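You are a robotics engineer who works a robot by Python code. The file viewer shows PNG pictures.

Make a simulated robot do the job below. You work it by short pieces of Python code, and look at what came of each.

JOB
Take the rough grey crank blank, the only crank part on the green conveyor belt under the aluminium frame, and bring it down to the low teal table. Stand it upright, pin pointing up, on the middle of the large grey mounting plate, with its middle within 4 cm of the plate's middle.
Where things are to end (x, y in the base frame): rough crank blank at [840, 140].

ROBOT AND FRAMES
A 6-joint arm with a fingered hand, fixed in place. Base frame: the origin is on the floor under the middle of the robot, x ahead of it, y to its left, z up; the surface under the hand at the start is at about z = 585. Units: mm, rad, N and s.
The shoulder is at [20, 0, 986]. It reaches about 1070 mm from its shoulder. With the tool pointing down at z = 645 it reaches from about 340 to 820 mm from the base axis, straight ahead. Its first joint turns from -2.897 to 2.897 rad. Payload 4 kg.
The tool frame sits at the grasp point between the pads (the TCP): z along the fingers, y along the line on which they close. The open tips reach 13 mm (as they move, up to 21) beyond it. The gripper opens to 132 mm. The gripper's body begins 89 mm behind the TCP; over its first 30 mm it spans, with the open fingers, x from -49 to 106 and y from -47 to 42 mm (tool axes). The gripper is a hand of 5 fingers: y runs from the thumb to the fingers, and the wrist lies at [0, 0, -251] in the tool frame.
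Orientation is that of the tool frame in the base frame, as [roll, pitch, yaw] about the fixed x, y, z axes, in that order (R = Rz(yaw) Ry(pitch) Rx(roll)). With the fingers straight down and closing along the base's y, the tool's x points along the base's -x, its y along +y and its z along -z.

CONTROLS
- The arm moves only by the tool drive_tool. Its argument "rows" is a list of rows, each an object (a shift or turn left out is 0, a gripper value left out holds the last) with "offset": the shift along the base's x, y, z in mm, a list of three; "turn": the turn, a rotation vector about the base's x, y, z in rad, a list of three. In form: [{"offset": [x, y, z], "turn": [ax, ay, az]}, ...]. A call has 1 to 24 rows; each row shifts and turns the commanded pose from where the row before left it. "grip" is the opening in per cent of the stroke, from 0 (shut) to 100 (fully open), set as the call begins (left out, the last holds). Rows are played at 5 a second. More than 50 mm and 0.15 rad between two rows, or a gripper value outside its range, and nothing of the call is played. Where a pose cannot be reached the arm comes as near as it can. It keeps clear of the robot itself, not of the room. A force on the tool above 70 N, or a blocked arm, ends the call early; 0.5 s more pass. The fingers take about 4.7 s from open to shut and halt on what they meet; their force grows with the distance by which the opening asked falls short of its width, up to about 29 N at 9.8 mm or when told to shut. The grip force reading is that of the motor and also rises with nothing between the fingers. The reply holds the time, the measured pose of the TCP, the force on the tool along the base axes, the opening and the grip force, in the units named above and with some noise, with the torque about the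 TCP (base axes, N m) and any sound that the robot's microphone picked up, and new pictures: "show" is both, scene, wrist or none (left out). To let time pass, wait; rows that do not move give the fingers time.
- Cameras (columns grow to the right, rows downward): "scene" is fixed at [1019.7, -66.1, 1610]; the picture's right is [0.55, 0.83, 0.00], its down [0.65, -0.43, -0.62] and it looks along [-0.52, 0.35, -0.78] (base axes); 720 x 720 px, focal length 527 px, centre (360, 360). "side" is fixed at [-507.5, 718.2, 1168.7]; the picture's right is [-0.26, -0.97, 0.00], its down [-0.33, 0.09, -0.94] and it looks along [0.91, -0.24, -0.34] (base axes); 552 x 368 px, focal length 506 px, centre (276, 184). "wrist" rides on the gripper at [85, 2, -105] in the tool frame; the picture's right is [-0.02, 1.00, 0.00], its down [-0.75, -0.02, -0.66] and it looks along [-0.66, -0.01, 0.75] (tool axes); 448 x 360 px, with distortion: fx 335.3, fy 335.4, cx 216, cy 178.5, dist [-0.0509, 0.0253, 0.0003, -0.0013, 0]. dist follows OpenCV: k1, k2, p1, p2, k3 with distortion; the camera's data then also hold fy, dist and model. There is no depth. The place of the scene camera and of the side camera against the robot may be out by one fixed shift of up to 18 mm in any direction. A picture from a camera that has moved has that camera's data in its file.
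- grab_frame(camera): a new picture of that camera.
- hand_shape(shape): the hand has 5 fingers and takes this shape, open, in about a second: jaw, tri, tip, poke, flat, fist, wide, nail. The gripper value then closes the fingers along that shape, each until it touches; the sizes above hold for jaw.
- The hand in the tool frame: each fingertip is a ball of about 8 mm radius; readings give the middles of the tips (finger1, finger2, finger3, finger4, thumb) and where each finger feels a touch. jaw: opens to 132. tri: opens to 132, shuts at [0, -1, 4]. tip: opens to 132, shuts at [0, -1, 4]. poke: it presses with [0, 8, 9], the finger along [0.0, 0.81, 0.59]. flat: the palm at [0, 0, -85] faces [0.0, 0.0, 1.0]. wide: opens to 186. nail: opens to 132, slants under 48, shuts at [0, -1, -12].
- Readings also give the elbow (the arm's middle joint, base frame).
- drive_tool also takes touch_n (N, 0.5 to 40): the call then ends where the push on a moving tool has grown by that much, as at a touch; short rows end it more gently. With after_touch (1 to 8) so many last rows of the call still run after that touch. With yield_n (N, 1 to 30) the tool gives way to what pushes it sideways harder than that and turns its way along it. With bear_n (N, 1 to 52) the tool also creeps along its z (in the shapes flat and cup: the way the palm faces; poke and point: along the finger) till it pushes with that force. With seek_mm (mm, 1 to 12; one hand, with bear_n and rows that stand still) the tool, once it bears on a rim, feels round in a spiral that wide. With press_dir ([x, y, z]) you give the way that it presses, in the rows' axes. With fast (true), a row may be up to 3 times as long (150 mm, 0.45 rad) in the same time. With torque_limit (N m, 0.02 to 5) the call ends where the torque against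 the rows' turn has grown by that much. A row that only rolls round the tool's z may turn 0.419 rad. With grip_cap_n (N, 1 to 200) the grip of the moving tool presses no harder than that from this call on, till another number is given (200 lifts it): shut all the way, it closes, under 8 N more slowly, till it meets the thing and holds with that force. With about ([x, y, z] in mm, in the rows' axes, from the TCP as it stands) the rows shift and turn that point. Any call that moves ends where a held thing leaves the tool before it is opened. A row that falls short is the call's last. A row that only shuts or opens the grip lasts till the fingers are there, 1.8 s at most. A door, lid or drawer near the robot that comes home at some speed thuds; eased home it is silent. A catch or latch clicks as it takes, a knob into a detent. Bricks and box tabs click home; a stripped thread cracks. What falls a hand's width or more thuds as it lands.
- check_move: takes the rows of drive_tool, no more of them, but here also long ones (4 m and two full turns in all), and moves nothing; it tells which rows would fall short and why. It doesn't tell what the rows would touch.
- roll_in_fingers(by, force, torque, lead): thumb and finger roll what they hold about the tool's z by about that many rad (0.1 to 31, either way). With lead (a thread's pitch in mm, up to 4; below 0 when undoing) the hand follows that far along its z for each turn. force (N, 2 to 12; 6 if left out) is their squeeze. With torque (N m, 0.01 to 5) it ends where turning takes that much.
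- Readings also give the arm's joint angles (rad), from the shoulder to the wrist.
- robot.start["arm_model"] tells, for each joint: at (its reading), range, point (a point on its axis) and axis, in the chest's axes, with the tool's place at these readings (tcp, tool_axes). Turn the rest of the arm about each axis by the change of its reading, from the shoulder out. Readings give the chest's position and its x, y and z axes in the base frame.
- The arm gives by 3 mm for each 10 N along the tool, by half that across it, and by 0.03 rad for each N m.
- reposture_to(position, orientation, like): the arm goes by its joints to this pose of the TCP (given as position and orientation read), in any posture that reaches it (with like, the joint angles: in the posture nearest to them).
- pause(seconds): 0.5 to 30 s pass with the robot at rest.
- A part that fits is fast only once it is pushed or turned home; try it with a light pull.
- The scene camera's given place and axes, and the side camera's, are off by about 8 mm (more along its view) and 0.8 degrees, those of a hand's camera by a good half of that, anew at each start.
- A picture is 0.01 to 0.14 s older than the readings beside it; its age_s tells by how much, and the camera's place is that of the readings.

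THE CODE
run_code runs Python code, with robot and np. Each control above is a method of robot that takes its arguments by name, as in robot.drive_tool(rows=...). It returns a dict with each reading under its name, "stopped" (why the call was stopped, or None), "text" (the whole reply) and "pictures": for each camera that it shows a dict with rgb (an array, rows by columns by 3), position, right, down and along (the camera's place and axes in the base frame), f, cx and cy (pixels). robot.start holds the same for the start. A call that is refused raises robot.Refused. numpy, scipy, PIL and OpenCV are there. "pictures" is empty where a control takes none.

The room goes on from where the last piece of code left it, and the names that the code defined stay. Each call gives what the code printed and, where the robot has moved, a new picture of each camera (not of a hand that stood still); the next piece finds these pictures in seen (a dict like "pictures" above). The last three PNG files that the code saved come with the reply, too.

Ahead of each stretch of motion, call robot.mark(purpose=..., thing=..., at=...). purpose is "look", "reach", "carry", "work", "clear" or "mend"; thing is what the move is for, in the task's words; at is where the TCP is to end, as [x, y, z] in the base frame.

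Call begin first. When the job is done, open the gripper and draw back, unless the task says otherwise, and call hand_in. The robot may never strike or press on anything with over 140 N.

Request:
begin()

```text
The code runs in /workdir/runs/start0.
clock: 0.0
position: [81.6, 528.5, 1067.7]
orientation: [-3.141, -0.001, -3.141]
contact_force: [0.0, 0.4, 0.0]
wrist_torque: [-0.02, -0.05, -0.01]
width: 132.0
finger_force: 0.0
shape: jaw
fingertips: [[35.1, 74.0, 4.4], [12.7, 73.9, 4.9], [-11.9, 74.3, 5.1], [-34.9, 74.0, 4.9], [0.1, -75.7, 3.0]]
joint angles: [-1.454, 0.321, 0.0, 1.6, 0.0, 1.22, -0.117]
elbow: [41.3, 183.4, 1401.6]
chest position: [0.7, -1.2, 985.4]
chest axes: [[1.0, 0.0, 0.0], [0.0, 1.0, 0.0], [0.0, 0.0, 1.0]]
at 0 s; pictures: scene, wrist, side
```

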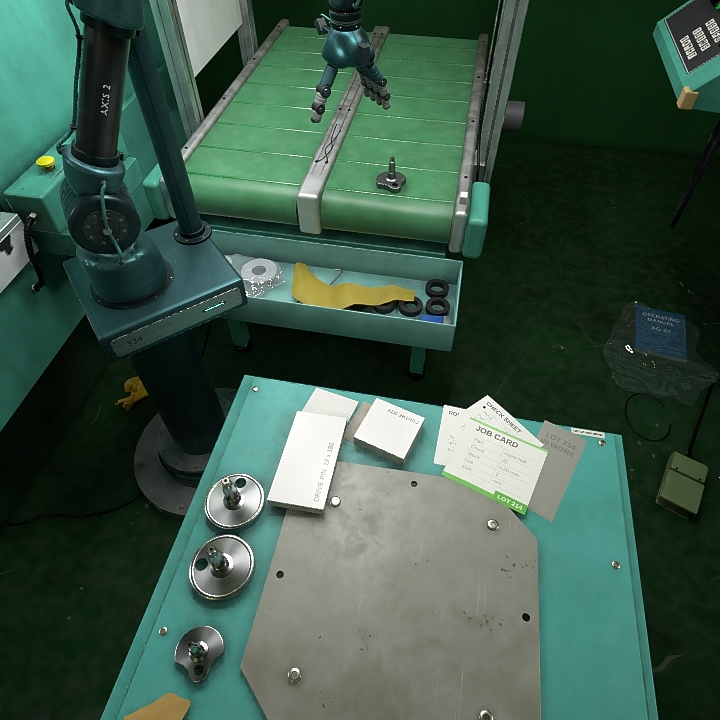

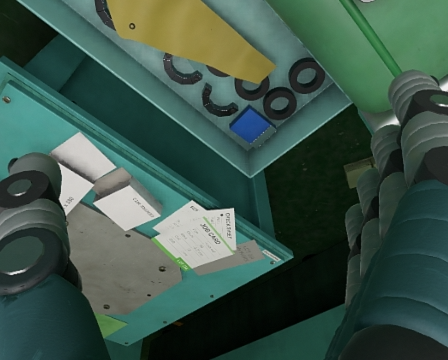

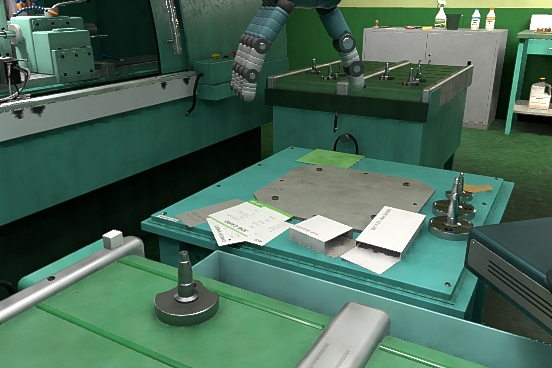

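```python
from PIL import Image
import cv2
s=robot.start
print(s.keys())
print(s['arm_model'])
for k,p in s['pictures'].items():
    print(k,{a:b for a,b in p.items() if a!='rgb'})
def crop(p,box,sc,name):
    im=Image.fromarray(np.asarray(p['rgb']).astype(np.uint8)).crop(box)
    im=im.resize((im.width*sc,im.height*sc),Image.BICUBIC); im.save(name)
P=s['pictures']
crop(P['scene'],(350,135,440,215),10,'a.png')
crop(P['side'],(135,235,245,345),8,'b.png')
crop(P['scene'],(0,0,720,720),2,'c.png')
```

```text
dict_keys(['stopped', 'text', 'clock', 'position', 'orientation', 'contact_force', 'wrist_torque', 'width', 'finger_force', 'shape', 'fingertips', 'joint angles', 'elbow', 'chest position', 'chest axes', 'pictures', 'arm_model'])
{'at': [-1.45438, 0.32201, 0.0, 1.59994, -0.00017, 1.21929, -0.11659], 'range': [[-2.86234, 2.86234], [-1.46608, 2.05949], [0.0, 0.0], [0.03491, 2.56563], [-1.46608, 1.46608], [-2.00713, 2.00713], [-3.00197, 3.00197]], 'point': [[20.0, 0.0, -176.1], [20.0, 0.0, 0.0], [25.0, 42.9, 129.4], [41.2, 180.9, 418.6], [72.6, 449.5, 362.5], [81.7, 527.9, 333.6], [81.7, 527.9, 263.6]], 'axis': [[0.0, 0.0, -1.0], [-0.9932, 0.1161, 0.0], [0.0, 0.0, 0.0], [-0.9932, 0.1161, 0.0], [-0.0399, -0.3417, -0.939], [-0.9932, 0.116, 0.0], [0.0, 0.0003, -1.0]], 'slides': [False, False, False, False, False, False, False], 'tcp': [81.7, 528.0, 82.2], 'tool_axes': [[-1.0, -0.0003, 0.0], [-0.0003, 1.0, 0.0003], [0.0, 0.0003, -1.0]]}
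scene {'position': array([1019.7,  -66.1, 1610. ]), 'right': array([0.5546, 0.8321, 0.    ]), 'down': array([ 0.6507, -0.4337, -0.6233]), 'along': array([-0.5186,  0.3456, -0.782 ]), 'f': 527.0, 'cx': 360.0, 'cy': 360.0, 'age_s': 0.079}
wrist {'position': array([  -3.9,  528.2, 1173.4]), 'right': array([2.130e-02, 9.998e-01, 4.000e-04]), 'down': array([ 0.7523, -0.0162,  0.6585]), 'along': array([ 0.6584, -0.0137, -0.7525]), 'f': 335.3, 'cx': 216.0, 'cy': 178.5, 'fy': 335.4, 'dist': array([-0.0509,  0.0253,  0.0003, -0.0013,  0.    ]), 'model': 'radial', 'age_s': 0.045}
side {'position': array([-507.5,  718.2, 1168.7]), 'right': array([-0.2607, -0.9654,  0.    ]), 'down': array([-0.333 ,  0.0899, -0.9386]), 'along': array([ 0.9061, -0.2447, -0.345 ]), 'f': 505.5, 'cx': 276.0, 'cy': 184.0, 'age_s': 0.09}
at 0 s; pictures: a.png, b.png, c.png
```

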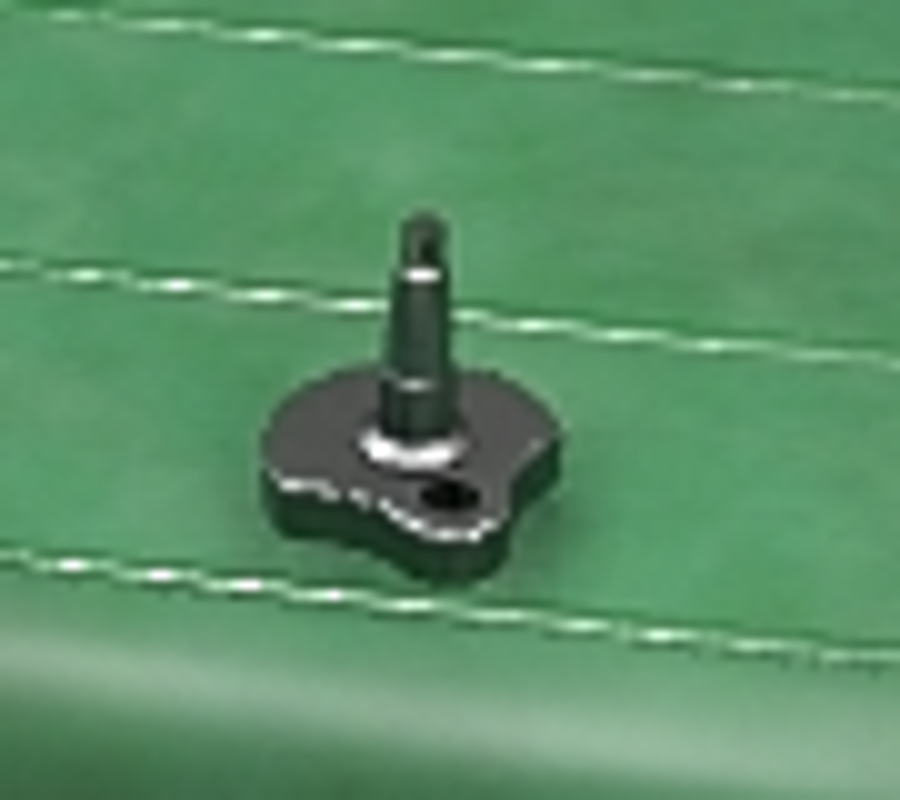

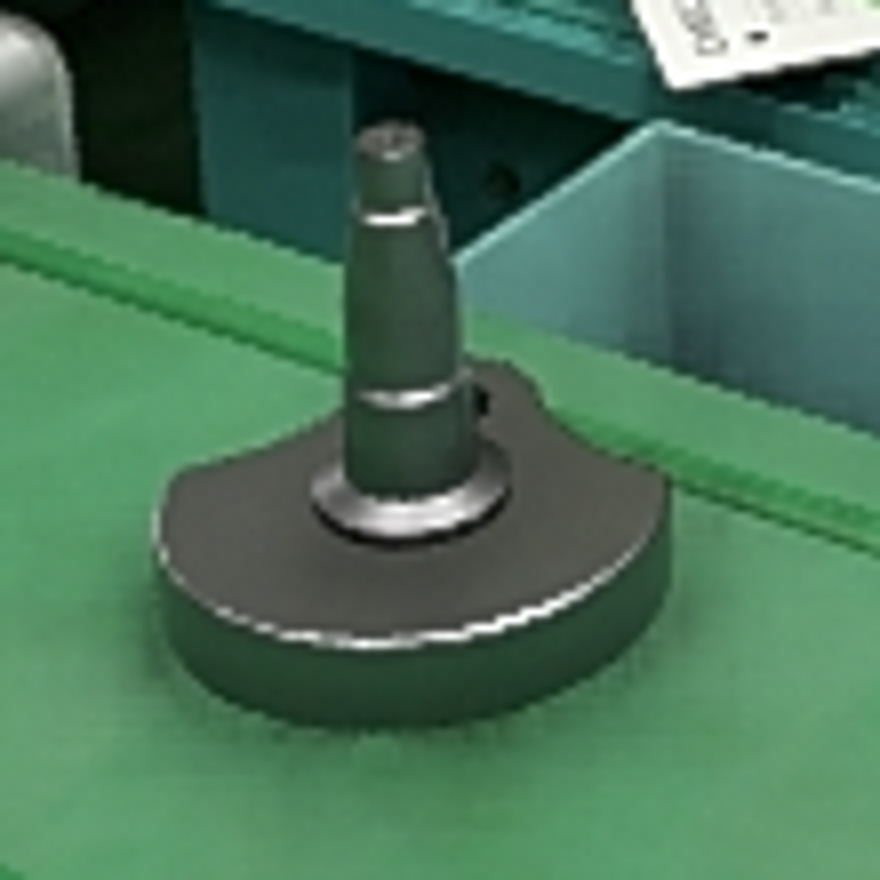

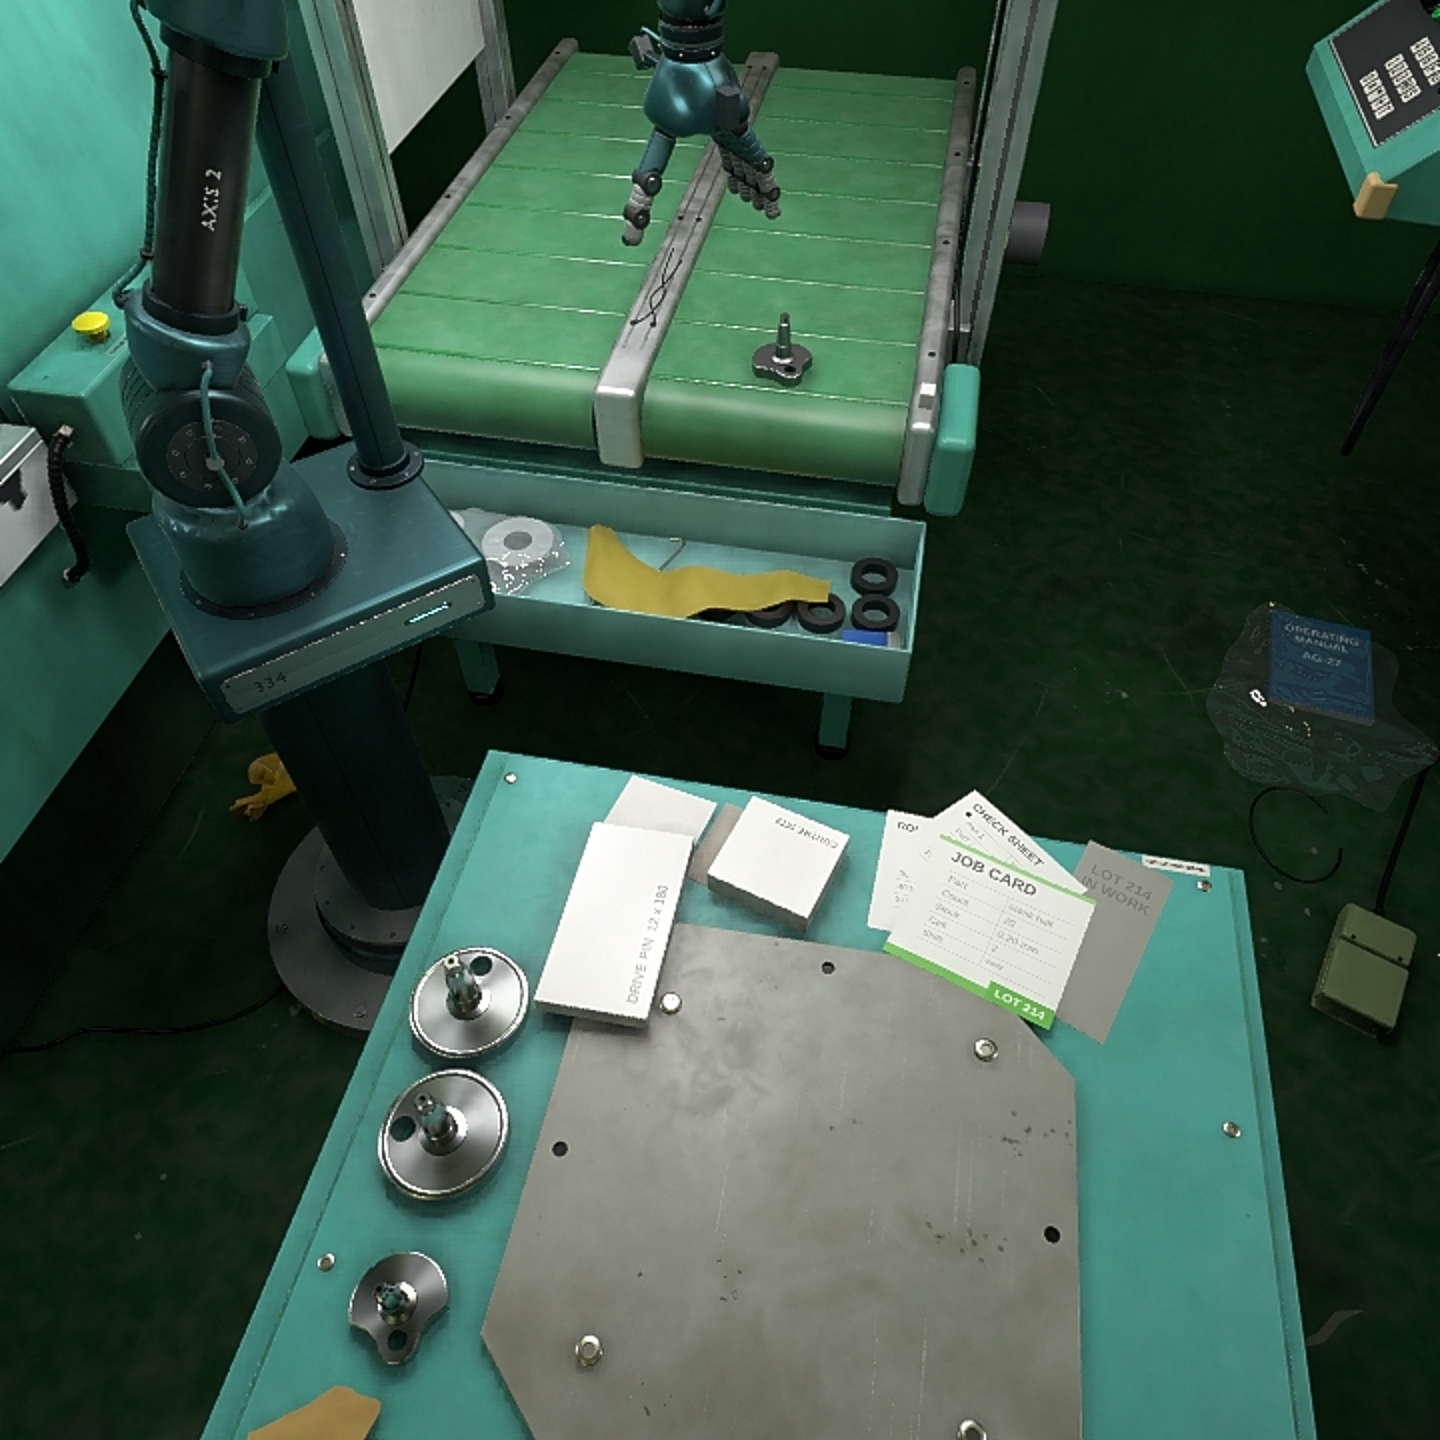

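```python
from scipy.spatial.transform import Rotation as Rot
def ray(p,u,v):
    if 'dist' in p:
        K=np.array([[p['f'],0,p['cx']],[0,p['fy'],p['cy']],[0,0,1]])
        x,y=cv2.undistortPoints(np.array([[[u,v]]],float),K,np.array(p['dist']))[0,0]
    else:
        x=(u-p['cx'])/p['f'];y=(v-p['cy'])/p['f']
    d=np.array(p['along'])+x*np.array(p['right'])+y*np.array(p['down'])
    return np.array(p['position'],float),d/np.linalg.norm(d)
def proj(p,X):
    d=np.array(X,float)-p['position']
    x,y,z=d@p['right'],d@p['down'],d@p['along']
    if 'dist' in p:
        K=np.array([[p['f'],0,p['cx']],[0,p['fy'],p['cy']],[0,0,1]])
        return cv2.projectPoints(np.array([[x,y,z]]),np.zeros(3),np.zeros(3),K,np.array(p['dist']))[0][0,0]
    return np.array([p['cx']+p['f']*x/z,p['cy']+p['f']*y/z])
def tri(*rs):
    A=np.zeros((3,3));b=np.zeros(3)
    for o,d in rs:
        M=np.eye(3)-np.outer(d,d);A+=M;b+=M@o
    X=np.linalg.solve(A,b)
    return X.round(1),[round(float(np.linalg.norm(np.cross(X-o,d))),1) for o,d in rs]
def onz(r,z):
    o,d=r;return (o+d*(z-o[2])/d[2]).round(1)
sc,sd,wr=P['scene'],P['side'],P['wrist']
print('tip',tri(ray(sc,392.4,157.5),ray(sd,183.8,252.5)))
print('pinbase',tri(ray(sc,391.4,179),ray(sd,186.4,296.5)))
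R0=Rot.from_euler('xyz',s['orientation']).as_matrix()
for t in s['fingertips']:
    X=np.array(s['position'])+R0@np.array(t)
    print(X.round(),proj(sc,X).round(1),proj(sd,X).round(1),proj(wr,X).round(1))
crop(sc,(295,60,405,140),10,'a.png')
crop(sd,(215,20,385,120),7,'b.png')
crop(sd,(130,130,530,310),4,'c.png')
```

```text
tip (array([ 38.9, 685.1, 885.4]), [1.0, 1.0])
pinbase (array([ 39.1, 685.5, 824.4]), [0.8, 0.8])
[  46.  602. 1063.] [367.5  96.1] [246.8  98.4] [430.6  76.3]
[  69.  602. 1063.] [373.2 100.4] [242.9  95.4] [407.6 129.6]
[  93.  603. 1063.] [379.8 104.9] [238.5  92. ] [388.9 176.3]
[ 116.  603. 1063.] [385.9 109.2] [235.1  88.8] [373.5 212.3]
[  82.  453. 1065.] [317.3 120.9] [357.8  86.5] [ 40.3 164.1]
at 0 s; pictures: a.png, b.png, c.png
```

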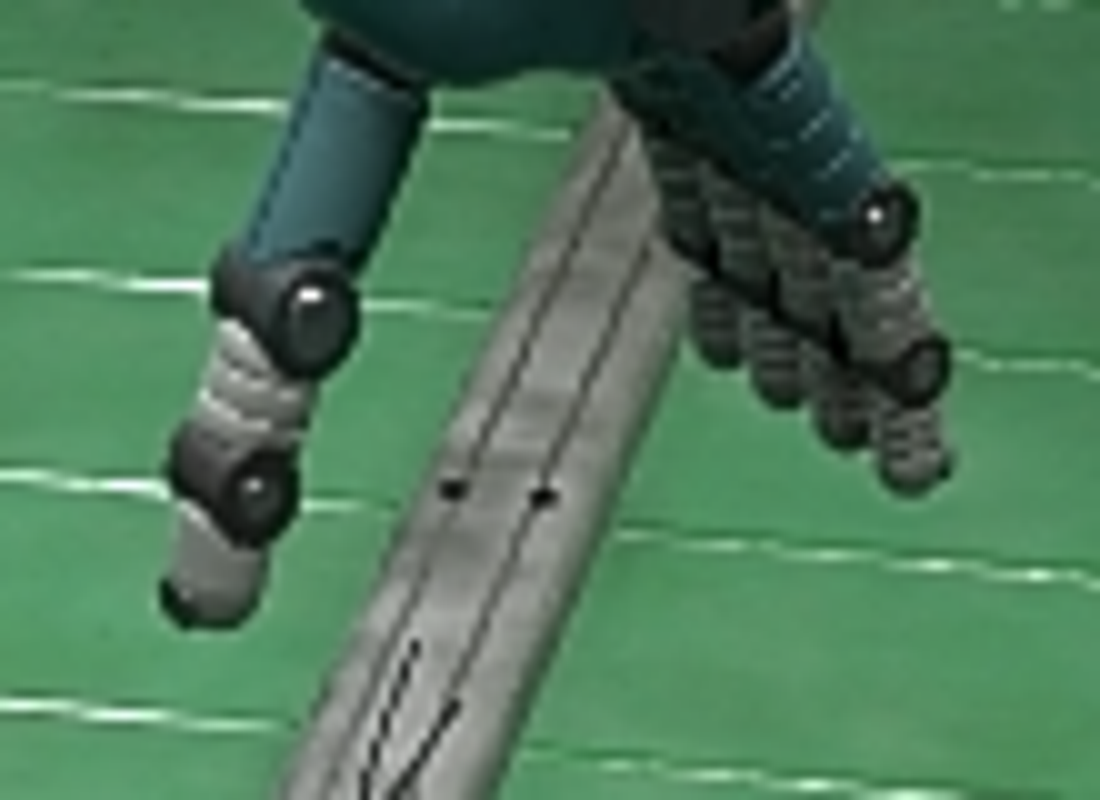

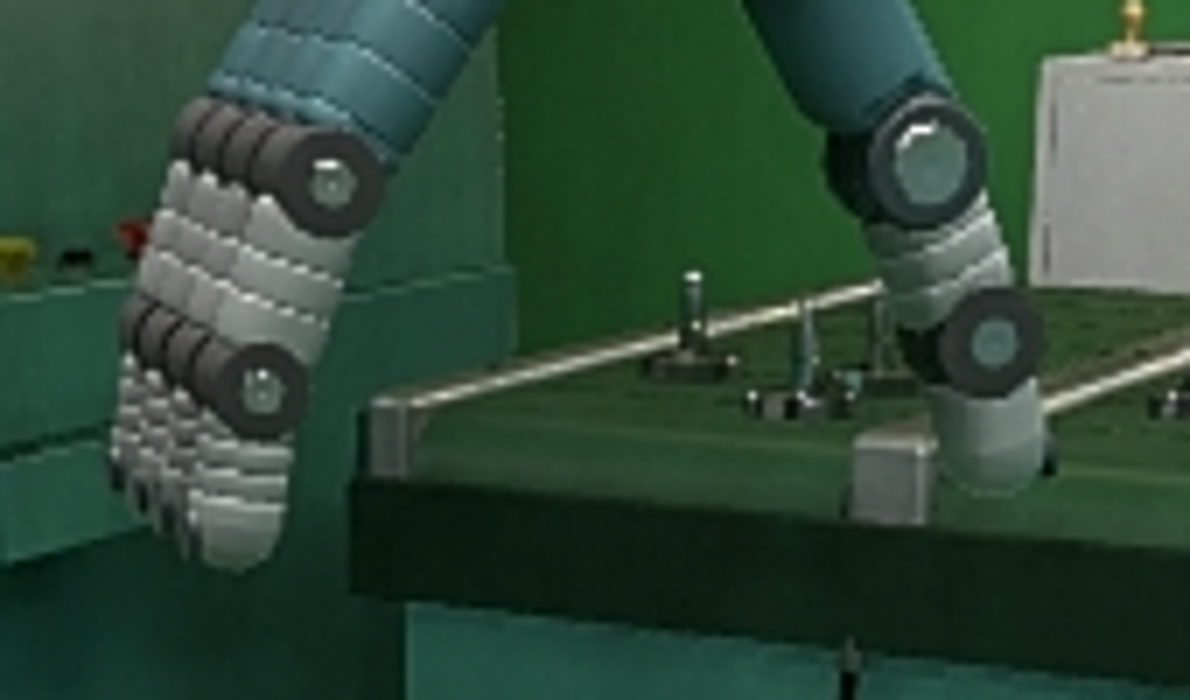

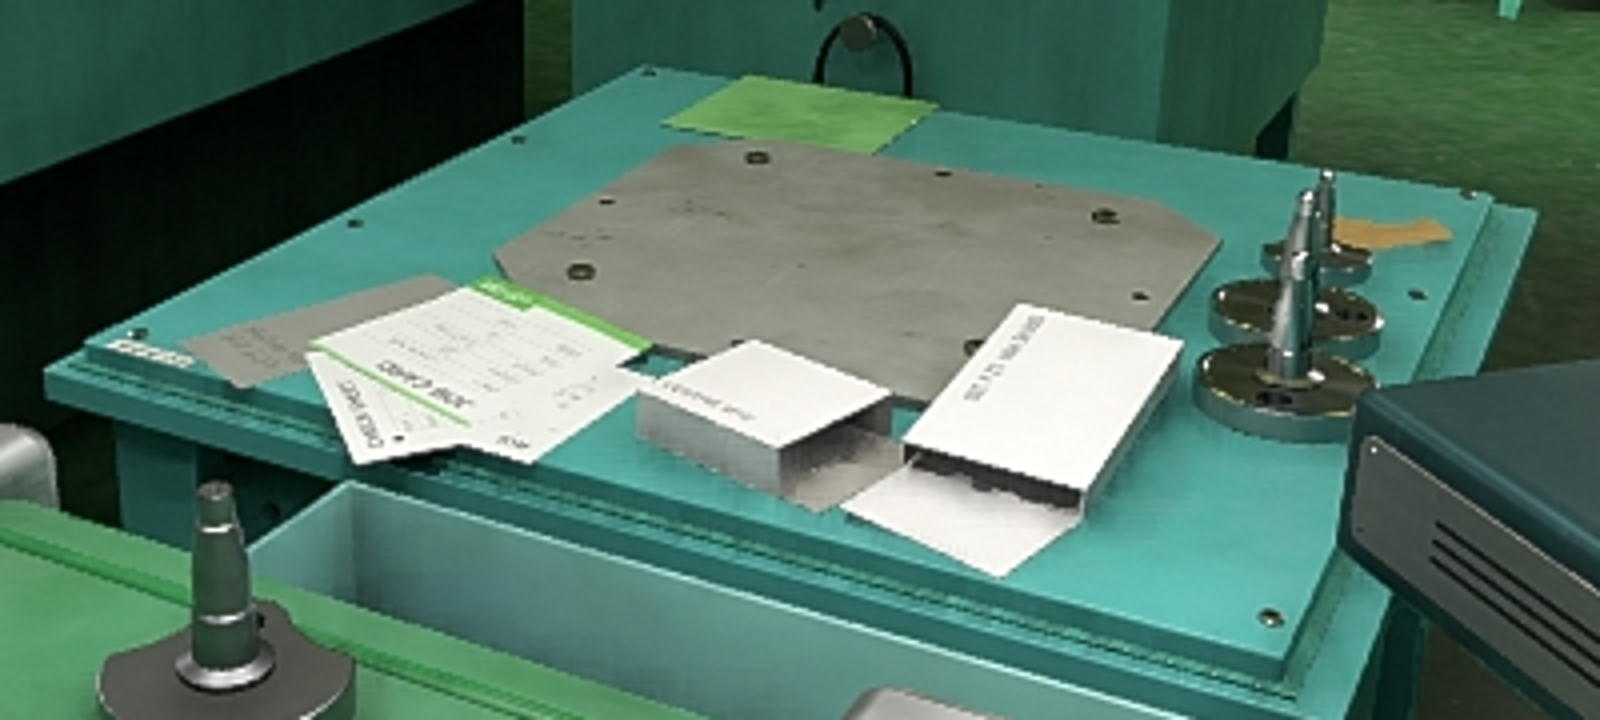

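```python
from scipy.optimize import least_squares
obs={
'B':dict(scene=(493,524.5),side=(275.3,197.8),wrist=(162.3,268.5)),
'C':dict(scene=(486,716),side=(319.3,169.3),wrist=(107.3,307.5)),
'D':dict(scene=(294.5,675),side=(406,183.8)),
'A':dict(scene=(336,501),side=(375,216.8)),
'E':dict(scene=(526,617),side=(281.5,180.5),wrist=(150,295.5)),
'F':dict(scene=(280,574.5),side=(415,204)),
'G':dict(scene=(255.5,389),side=(447.5,284.3),wrist=(7,99.5)),
'H':dict(scene=(602,442.5),side=(164.3,213.3),wrist=(272.5,262)),
'I':dict(scene=(616,565),side=(218.6,185.7),wrist=(212,296.5)),
'tip':dict(scene=(392.4,157.8),side=(183.8,252.5)),
'base':dict(scene=(391.4,179),side=(186.4,296.8)),
}
known={0:dict(scene=(367,93.4),side=(248.5,95.3)),3:dict(scene=(386.3,106.2)),4:dict(scene=(316.3,118.6),side=(356.4,83.3))}
tipsW=[np.array(s['position'])+R0@np.array(t) for t in s['fingertips']]
def adj(p,v):
    q=dict(p);R=Rot.from_rotvec(v[3:]).as_matrix()
    q['position']=p['position']+v[:3]
    for k in('right','down','along'):q[k]=R@p[k]
    return q
names=list(obs);cams=['scene','side','wrist']
X0=np.array([tri(*[ray(P[c],*uv) for c,uv in obs[n].items()])[0] for n in names])
def res(v):
    C={c:adj(P[c],v[6*i:6*i+6]) for i,c in enumerate(cams)}
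    X=v[18:].reshape(-1,3);r=[]
    for n,x in zip(names,X):
        for c,uv in obs[n].items(): r+=list((proj(C[c],x)-uv)/0.6)
    for k,o in known.items():
        for c,uv in o.items(): r+=list((proj(C[c],tipsW[k])-uv)/1.0)
    for i,(a,b) in enumerate([(9,.01),(9,.01),(3,.005)]):
        r+=list(v[6*i:6*i+3]/a)+list(v[6*i+3:6*i+6]/b)
    return np.array(r)
sol=least_squares(res,np.r_[np.zeros(18),X0.ravel()],x_scale='jac')
print(sol.cost,sol.x[:18].reshape(3,6).round(3))
XX=dict(zip(names,sol.x[18:].reshape(-1,3)))
for n,x0 in zip(names,X0):print(n,x0,XX[n].round(1))
C={c:adj(P[c],sol.x[6*i:6*i+6]) for i,c in enumerate(cams)}
print('plate mid',np.mean([XX[k] for k in 'ABCD'],0),(XX['E']+XX['F'])/2)
zb=XX['base'][2]
d=(XX['base']-C['side']['position'])@C['side']['along'];k=d/505.5
print('mm/px',k,'disc',(672-155)/8*k,'pin low',(478-346)/8*k,'mid',(460-345)/8*k,'top',(425-356)/8*k)
for uv in [(395,184.6),(395.5,188.8),(376.2,180),(406,178.5)]:print(uv,onz(ray(C['scene'],*uv),zb-2))
for uv in [(135+400/8,235+643/8),(135+155/8,235+530/8),(135+672/8,235+500/8)]:print(uv,onz(ray(C['side'],*uv),zb-2))
for z in (800,805,810):print(z,onz(ray(C['side'],135+400/8,235+728/8),z))
print('frame posts')
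for uv in [(482,180),(200,135),(253,55),(464,197),(310,195),(170,170),(483,36)]:print(uv,onz(ray(C['scene'],*uv),820))
crop(sc,(420,0,560,270),5,'a.png');crop(sc,(100,0,320,270),4,'b.png')
```

```text
6.880803583117723 [[ 9.3000e-02  2.5430e+00 -9.7640e+00 -4.0000e-03  6.0000e-03 -2.0000e-03]
 [-1.0096e+01  4.6200e+00 -5.7790e+00 -4.0000e-03 -6.0000e-03 -2.0000e-03]
 [-8.5500e-01  9.1500e-01  2.2770e+00  3.0000e-03 -1.0000e-03 -1.0000e-03]]
B [838.4 357.5 612.4] [837.6 356.1 613.2]
C [1062.7  139.   611.9] [1058.5  137.8  615.4]
D [848.6 -79.8 611.7] [844.8 -81.9 615.2]
A [631.3 134.4 614.3] [629.7 131.9 614.4]
E [993.7 295.2 608.4] [990.9 293.1 610.5]
F [693.8 -24.  609.6] [691.2 -26.2 611.3]
G [288.7 127.6 604.2] [287.9 126.4 602.1]
H [832.5 681.9 601.3] [831.8 680.4 600.6]
I [1021.5  498.7  600.3] [1019.1  496.7  601.8]
tip [ 39.4 684.9 885. ] [ 37.9 686.4 878.3]
base [ 38.9 685.7 824.2] [ 36.8 686.9 817.3]
plate mid [842.63189151 135.97298551 614.56003305] [841.03013831 133.45332655 610.93542891]
mm/px 1.244697987715492 disc 80.43860745611367 pin low 20.537516797305617 mid 17.892533573410198 top 10.735520144046118
(395, 184.6) [ 60.4 681.5 815.3]
(395.5, 188.8) [ 76.4 671.4 815.3]
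(376.2, 180) [ 15.5 653.3 815.3]
(406, 178.5) [ 54.1 721.9 815.3]
(185.0, 315.375) [1.000e-01 6.923e+02 8.153e+02]
(154.375, 301.25) [ 40.  725.8 815.3]
(219.0, 297.5) [ 27.7 647.5 815.3]
800 [  1.1 693.1 800. ]
805 [ -6.  693.5 805. ]
810 [-13.2 693.9 810. ]
frame posts
(482, 180) [177.1 876.2 820. ]
(200, 135) [-454.7  359.8  820. ]
(253, 55) [-866.1  735.7  820. ]
(464, 197) [208. 788. 820.]
(310, 195) [-18.3 472.3 820. ]
(170, 170) [-329.1  220.6  820. ]
(483, 36) [-528.7 1516.9  820. ]
at 0 s; pictures: a.png, b.png
```

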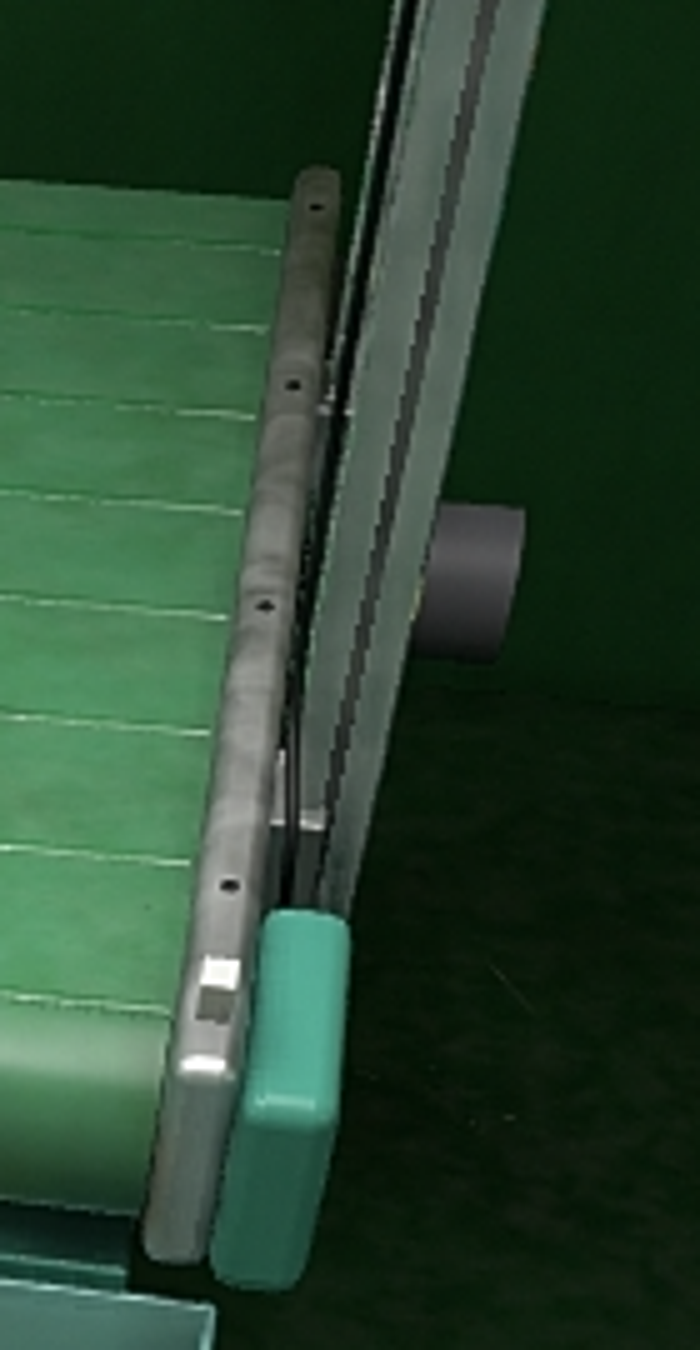

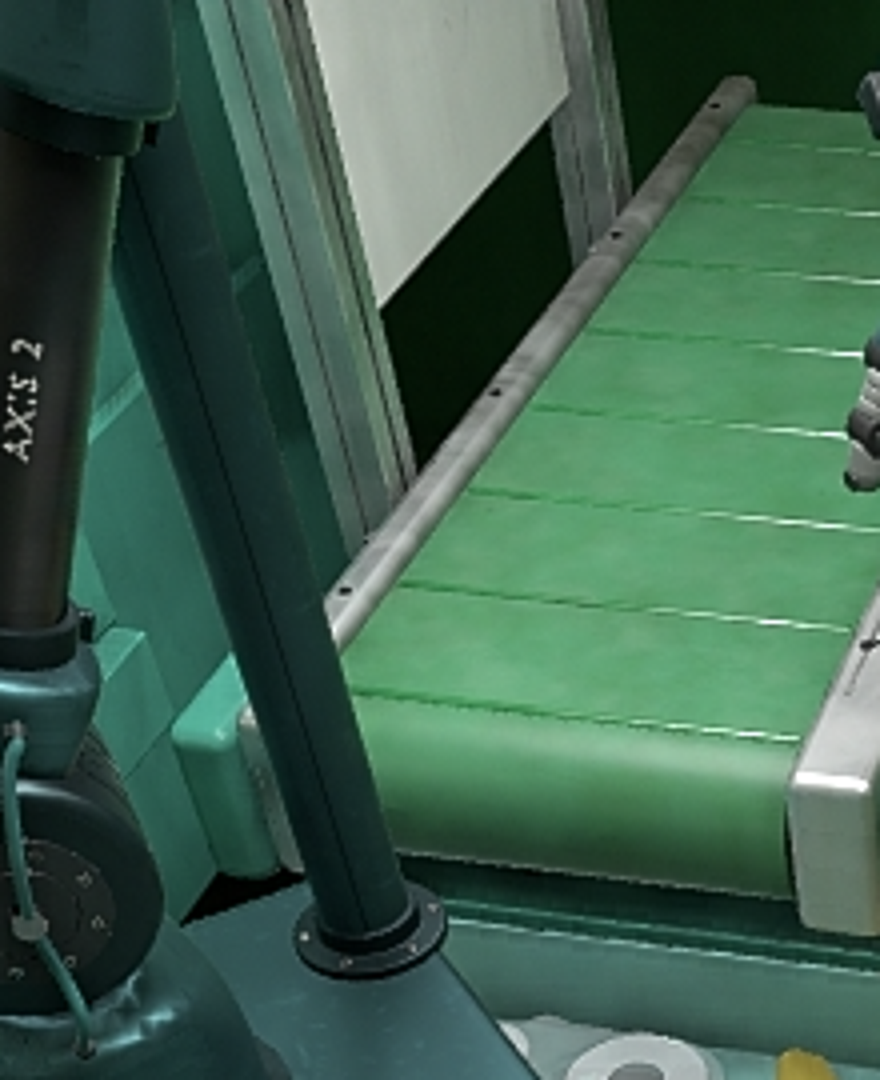

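```python
def toolR(az,lean):
    r=np.array([np.cos(az),np.sin(az),0]);up=np.array([0,0,1.])
    z=-up*np.cos(lean)+r*np.sin(lean);x=r*np.cos(lean)+up*np.sin(lean)
    return Rot.from_matrix(np.c_[x,np.cross(z,x),z])
lean=0.19
azG=np.arctan2(687,17);azP=np.arctan2(139,820)
RG,RP=toolR(azG,lean),toolR(azP,lean)
G=np.array([37.3,686.7,851]);PL=np.array([840,139,662.])
pre=G+np.array([0,-6,65])
Rs=Rot.from_euler('xyz',s['orientation']);p0=np.array(s['position'])
def row(a,b,Ra,Rb):return dict(offset=[float(v) for v in np.array(b)-a],turn=[float(v) for v in (Rb*Ra.inv()).as_rotvec()])
up=np.array([0,0,1.])
r=robot.check_move(rows=[row(p0,pre,Rs,RG),row(pre,G,RG,RG),row(G,G+80*up,RG,RG),row(G+80*up,PL+100*up,RG,RP),row(PL+100*up,PL-12*up,RP,RP)])
print(r['text'])
print('pole',onz(ray(C['scene'],192,233),790))
print('post',[onz(ray(C['scene'],483,163),z) for z in (760,800)])
```

```text
every row is in reach
fingertips at the last pose, as now bent (base frame): [[887.0, 71.0, 652.0], [865.0, 68.0, 647.0], [842.0, 64.0, 643.0], [819.0, 60.0, 639.0], [828.0, 214.0, 647.0]]
pole [-84.  173.5 790. ]
post [array([  48.6, 1009.6,  760. ]), array([ 94.8, 958.5, 800. ])]
at 0 s; pictures: scene, wrist, side
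```

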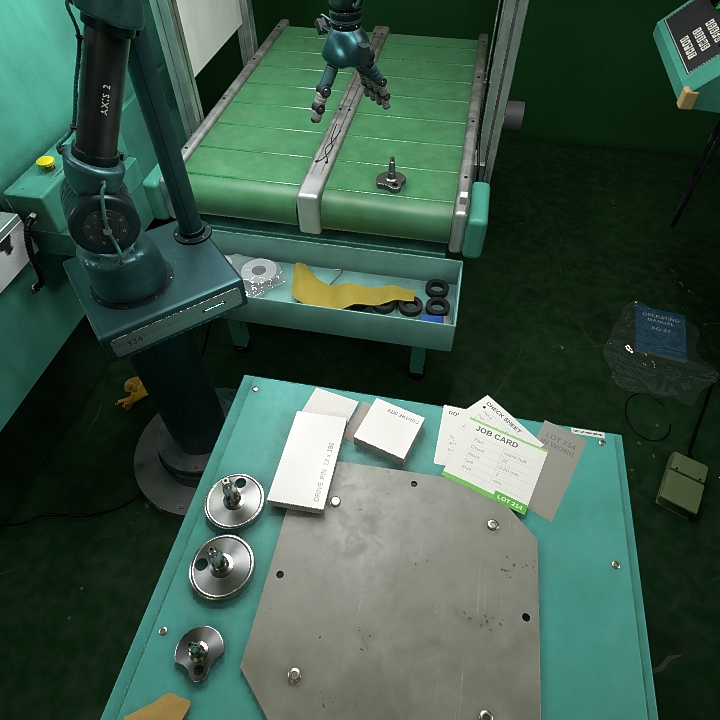

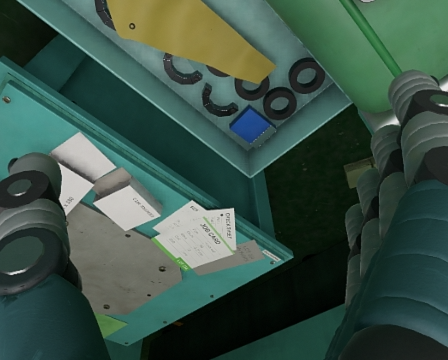

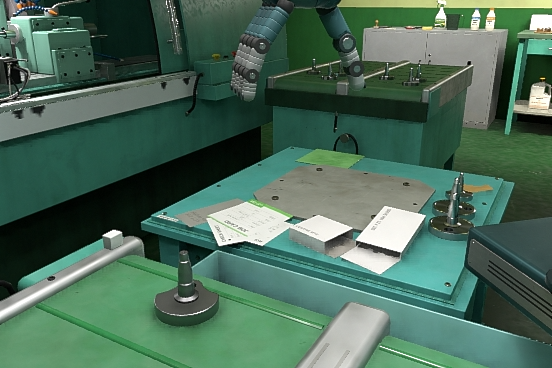

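```python
def ease(n,a=0.25):
    t=(np.arange(n)+.5)/n
    v=np.minimum(1,np.minimum(t,1-t)/a)
    return np.r_[0,np.cumsum(v)/v.sum()]
def rows_of(f,n,a=0.25):
    ps=[f(u) for u in ease(n,a)]
    return [row(A[0],B[0],A[1],B[1]) for A,B in zip(ps,ps[1:])]
def slerp(Ra,Rb,u):return Rot.from_rotvec((Rb*Ra.inv()).as_rotvec()*u)*Ra
mid=np.array([62,595,950.])
rows=rows_of(lambda u:((1-u)**2*p0+2*u*(1-u)*mid+u*u*pre,slerp(Rs,RG,u)),16)
robot.mark(purpose='reach',thing='rough crank blank',at=G.tolist())
r1=robot.drive_tool(rows=rows,grip=42,show='both')
print(r1['text'])
w1=robot.grab_frame(camera='wrist')['pictures']['wrist']
sd1=robot.grab_frame(camera='side')['pictures']['side']
print(proj(w1,XX['tip']),proj(w1,XX['base']))
crop(w1,(116,20,316,240),5,'a.png');crop(sd1,(115,170,255,340),6,'b.png')
```

```text
clock: 3.5
position: [37.8, 680.3, 915.6]
orientation: [3.141, -0.192, 1.546]
contact_force: [-0.6, 0.0, -0.2]
wrist_torque: [0.0, 0.0, 0.01]
width: 55.1
finger_force: 0.0
shape: jaw
fingertips: [[35.1, 34.6, 5.1], [12.1, 35.4, 5.1], [-11.8, 35.0, 4.9], [-34.9, 34.7, 4.4], [-0.1, -37.2, 3.3]]
joint angles: [-1.545, 0.656, 0.0, 1.485, -0.002, 0.808, 1.571]
elbow: [26.4, 308.3, 1321.6]
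joints allow a turn about the tool's z of: [1.396, -4.538]
chest position: [0.7, -1.2, 985.4]
chest axes: [[1.0, 0.0, 0.0], [0.0, 1.0, 0.0], [0.0, 0.0, 1.0]]
[217.09349017 117.20645202] [215.33504521  84.36519182]
at 4 s; pictures: scene, wrist, side, a.png, b.png
```

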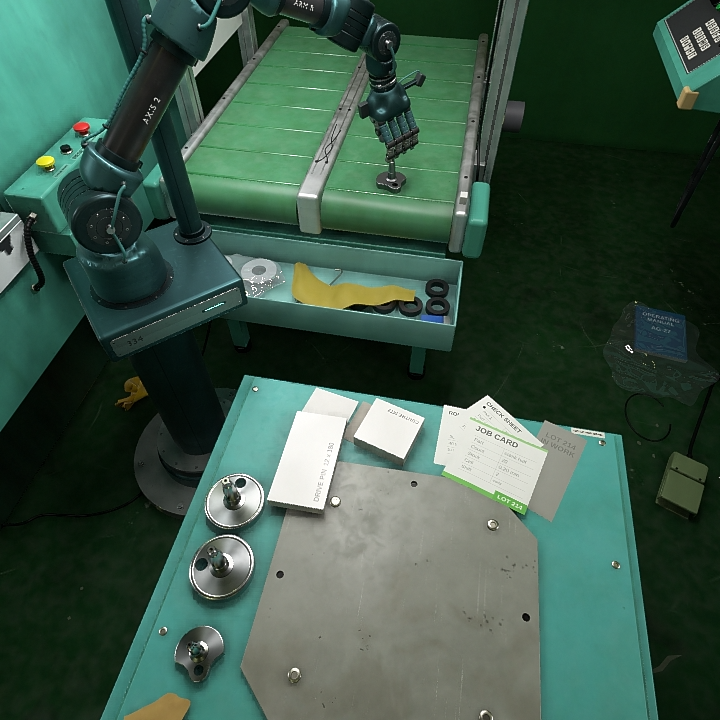

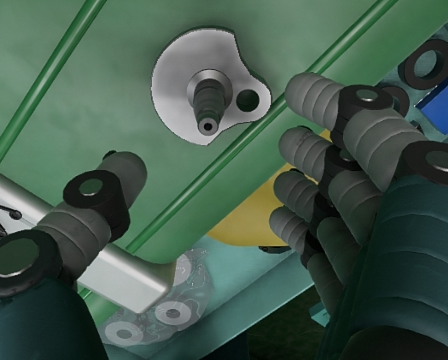

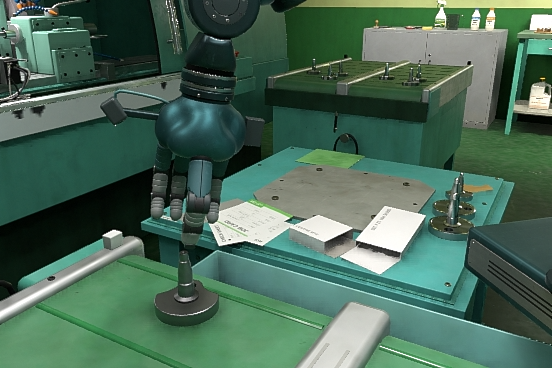

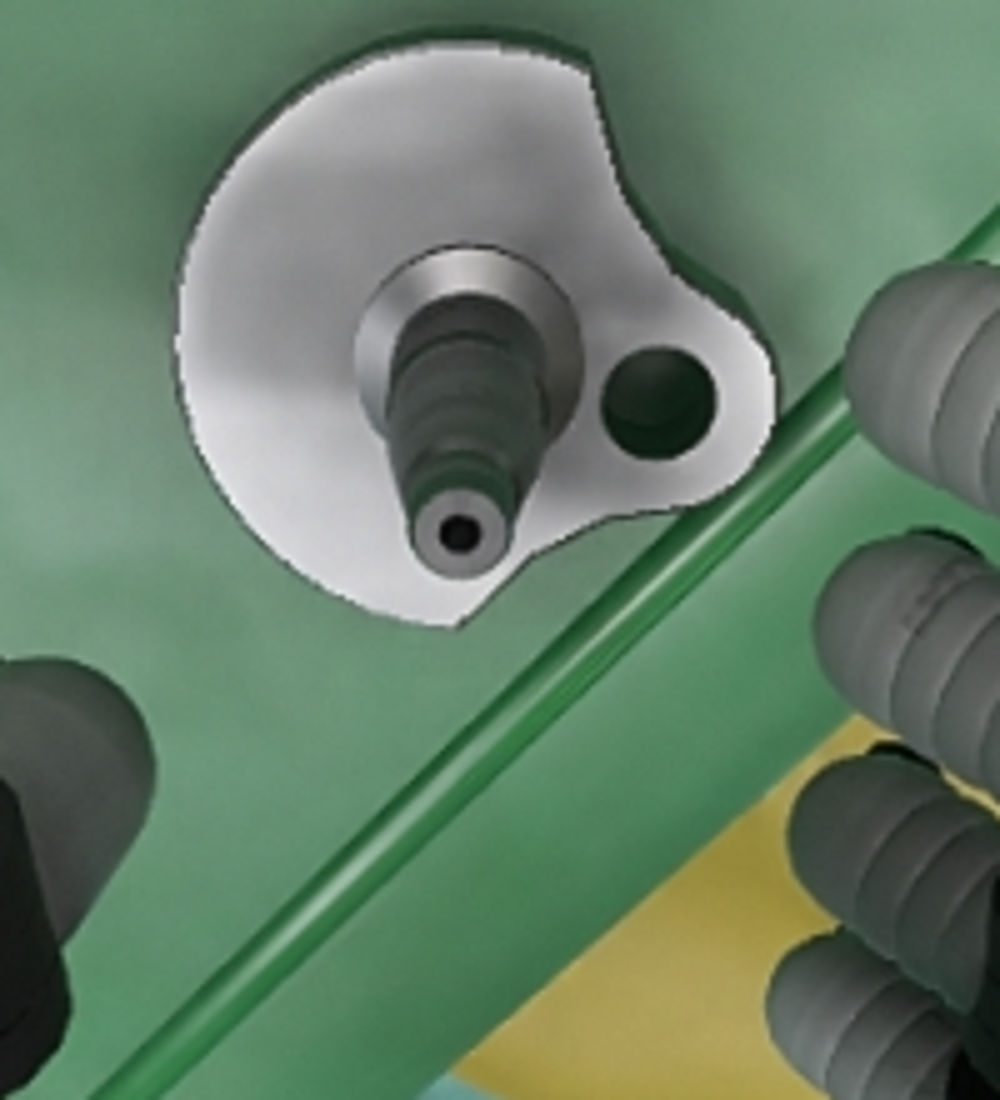

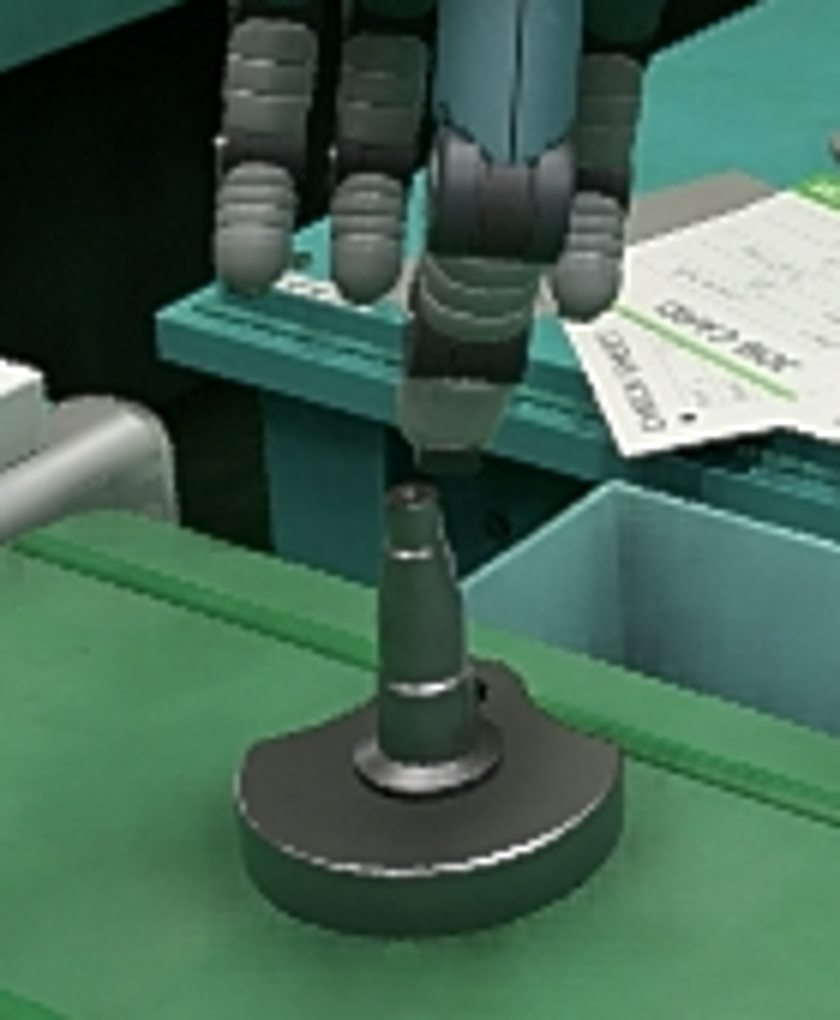

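```python
R1=Rot.from_euler('xyz',r1['orientation']).as_matrix()
tips1=[np.array(r1['position'])+R1@np.array(t) for t in r1['fingertips']]
obs['tip']['w1']=(208,126.8);obs['base']['w1']=(209.8,91.6)
obs['base']['side']=(186.4,297.3)
obs['hole']=dict(w1=(247.8,100.6),scene=(395,184.6))
obs['corner']=dict(w1=(234.2,33.8),scene=(405.8,178.0),side=(157,294))
k1={0:dict(w1=(305.6,93.4),side=(157.2,212.7)),1:dict(w1=(296.6,145),side=(176,214.7)),2:dict(w1=(289.6,187)),3:dict(w1=(283.6,221),side=(212.7,217.7)),4:dict(w1=(125.6,173.6),side=(190,238.3))}
for k,o in k1.items():print(k,o,proj(w1,tips1[k]).round(1),proj(C['side'],tips1[k]).round(1),proj(C['scene'],tips1[k]).round(1))
PP=dict(P);PP['w1']=w1
names=list(obs)
X0=np.array([tri(*[ray(PP[c],*uv) for c,uv in obs[n].items()])[0] for n in names])
def adjw(p,R,v):return adj(p,np.r_[R@v[:3],R@v[3:]])
def camsof(v):return dict(scene=adj(P['scene'],v[:6]),side=adj(P['side'],v[6:12]),wrist=adjw(P['wrist'],R0,v[12:18]),w1=adjw(w1,R1,v[12:18]))
def res(v):
    C=camsof(v);X=v[18:].reshape(-1,3);r=[]
    for n,x in zip(names,X):
        for c,uv in obs[n].items(): r+=list((proj(C[c],x)-uv)/0.6)
    for kn,T in((known,tipsW),(k1,tips1)):
        for k,o in kn.items():
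            for c,uv in o.items(): r+=list((proj(C[c],T[k])-uv)/(2.5 if c=='w1' else 0.8))
    for i,(a,b) in enumerate([(9,.01),(9,.01),(3.5,.006)]):
        r+=list(v[6*i:6*i+3]/a)+list(v[6*i+3:6*i+6]/b)
    r+=list((X[names.index('tip')]-X[names.index('base')])[:2]/0.5)
    return np.array(r)
sol=least_squares(res,np.r_[np.zeros(18),X0.ravel()],x_scale='jac')
np.set_printoptions(suppress=True)
print(sol.cost,sol.x[:18].reshape(3,6).round(3))
XX=dict(zip(names,sol.x[18:].reshape(-1,3)));C=camsof(sol.x)
for n in names:print(n,XX[n].round(1))
for k,o in k1.items():print(k,[(c,(proj(C[c],tips1[k])-uv).round(1)) for c,uv in o.items()])
ax=(XX['tip']+XX['base'])/2
for z in range(800,885,10):print(z,((proj(C['side'],[ax[0],ax[1],z])-[115,170])*6).round())
```

```text
0 {'w1': (305.6, 93.4), 'side': (157.2, 212.7)} [315.   73.4] [155.7 213.9] [410.9 146. ]
1 {'w1': (296.6, 145), 'side': (176, 214.7)} [307.3 129.5] [174.6 215.3] [403.5 150.5]
2 {'w1': (289.6, 187)} [298.  176.2] [193.9 216.9] [395.4 154.9]
3 {'w1': (283.6, 221), 'side': (212.7, 217.7)} [290.9 213.3] [212.1 218.1] [387.6 159. ]
4 {'w1': (125.6, 173.6), 'side': (190, 238.3)} [127.2 160.2] [189.4 239.8] [382.8 139.2]
12.977322809220276 [[ -3.54    4.302  -8.937  -0.006   0.004  -0.003]
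 [-14.106   5.586  -3.804  -0.003  -0.004  -0.001]
 [  7.71    1.981  -0.176  -0.003  -0.004  -0.   ]]
B [835.1 357.5 611.1]
C [1056.4  138.8  613.4]
D [841.8 -81.3 612.8]
A [626.6 133.  612.6]
E [988.7 294.5 608.5]
F [688.  -25.4 609.3]
G [283.8 127.5 600.4]
H [829.6 682.6 598.4]
I [1017.1  498.5  599.7]
tip [ 35.8 687.7 878. ]
base [ 35.7 687.9 815.5]
hole [ 60.9 680.9 816.2]
corner [ 52.7 723.3 815.5]
0 [('w1', array([-0.7, -1.1])), ('side', array([-0.4,  0.4]))]
1 [('w1', array([ 1.8, -0.8])), ('side', array([-0.5, -0.3]))]
2 [('w1', array([0.6, 0.7]))]
3 [('w1', array([0.3, 1.4])), ('side', array([ 0.1, -0.5]))]
4 [('w1', array([-0.4, -0.4])), ('side', array([0.3, 0.4]))]
800 [435. 826.]
810 [432. 785.]
820 [429. 744.]
830 [426. 702.]
840 [423. 660.]
850 [420. 617.]
860 [418. 574.]
870 [415. 530.]
880 [412. 486.]
at 4 s; pictures: none, as the robot has not moved
```

```python
G=np.array([34.7,687.1,849.])
robot.mark(purpose='reach',thing='rough crank blank',at=G.tolist())
rows=rows_of(lambda u:(pre+(G-pre)*u,RG),7,0.35)
r2=robot.drive_tool(rows=rows,grip=26,show='wrist')
print(r2['text'])
if not r2['stopped'] and np.linalg.norm(r2['contact_force'])<3:
    r3=robot.drive_tool(rows=[{}]*4,grip=0,show='wrist')
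    print(r3['text'])
w2=robot.grab_frame(camera='wrist')['pictures']['wrist']
sd2=robot.grab_frame(camera='side')['pictures']['side']
crop(w2,(96,40,336,300),4,'a.png');crop(sd2,(115,170,255,340),6,'b.png')
```

```text
clock: 5.4
position: [35.4, 686.1, 848.5]
orientation: [3.141, -0.194, 1.548]
contact_force: [1.5, 0.3, 0.3]
wrist_torque: [-0.03, 0.05, 0.02]
width: 32.7
finger_force: 0.1
shape: jaw
fingertips: [[34.1, 25.4, 6.0], [12.1, 25.3, 5.7], [-11.2, 25.1, 6.3], [-34.7, 24.8, 6.9], [-0.3, -27.1, 3.2]]
joint angles: [-1.548, 0.744, 0.0, 1.52, 0.0, 0.684, 1.573]
elbow: [28.2, 339.6, 1294.0]
joints allow a turn about the tool's z of: [1.396, -4.538]
chest position: [0.7, -1.2, 985.4]
chest axes: [[1.0, 0.0, 0.0], [0.0, 1.0, 0.0], [0.0, 0.0, 1.0]]
clock: 7.8
position: [34.1, 686.5, 848.7]
orientation: [3.139, -0.193, 1.548]
contact_force: [-3.8, 0.5, 0.8]
mean force: [-1.36, 0.12, 0.04]
wrist_torque: [-0.03, -0.1, -0.06]
width: 5.2
finger_force: 28.5
shape: jaw
fingertips: [[33.9, -3.4, 1.3], [11.8, 10.9, 6.1], [-12.2, 11.0, 5.2], [-35.4, -2.5, 1.1], [0.4, -12.9, 1.4]]
touch: [-, [7.1, 8.5, 4.7], [-6.4, 9.4, 6.4], -, [0.0, -6.9, 1.7]]
joint angles: [-1.552, 0.744, 0.0, 1.518, 0.003, 0.688, 1.573]
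elbow: [26.9, 337.5, 1293.4]
joints allow a turn about the tool's z of: [1.396, -4.538]
chest position: [0.6, -1.2, 985.4]
chest axes: [[1.0, 0.0, 0.0001], [0.0, 1.0, 0.0], [-0.0001, 0.0, 1.0]]
at 8 s; pictures: scene, wrist, side, a.png, b.png
```

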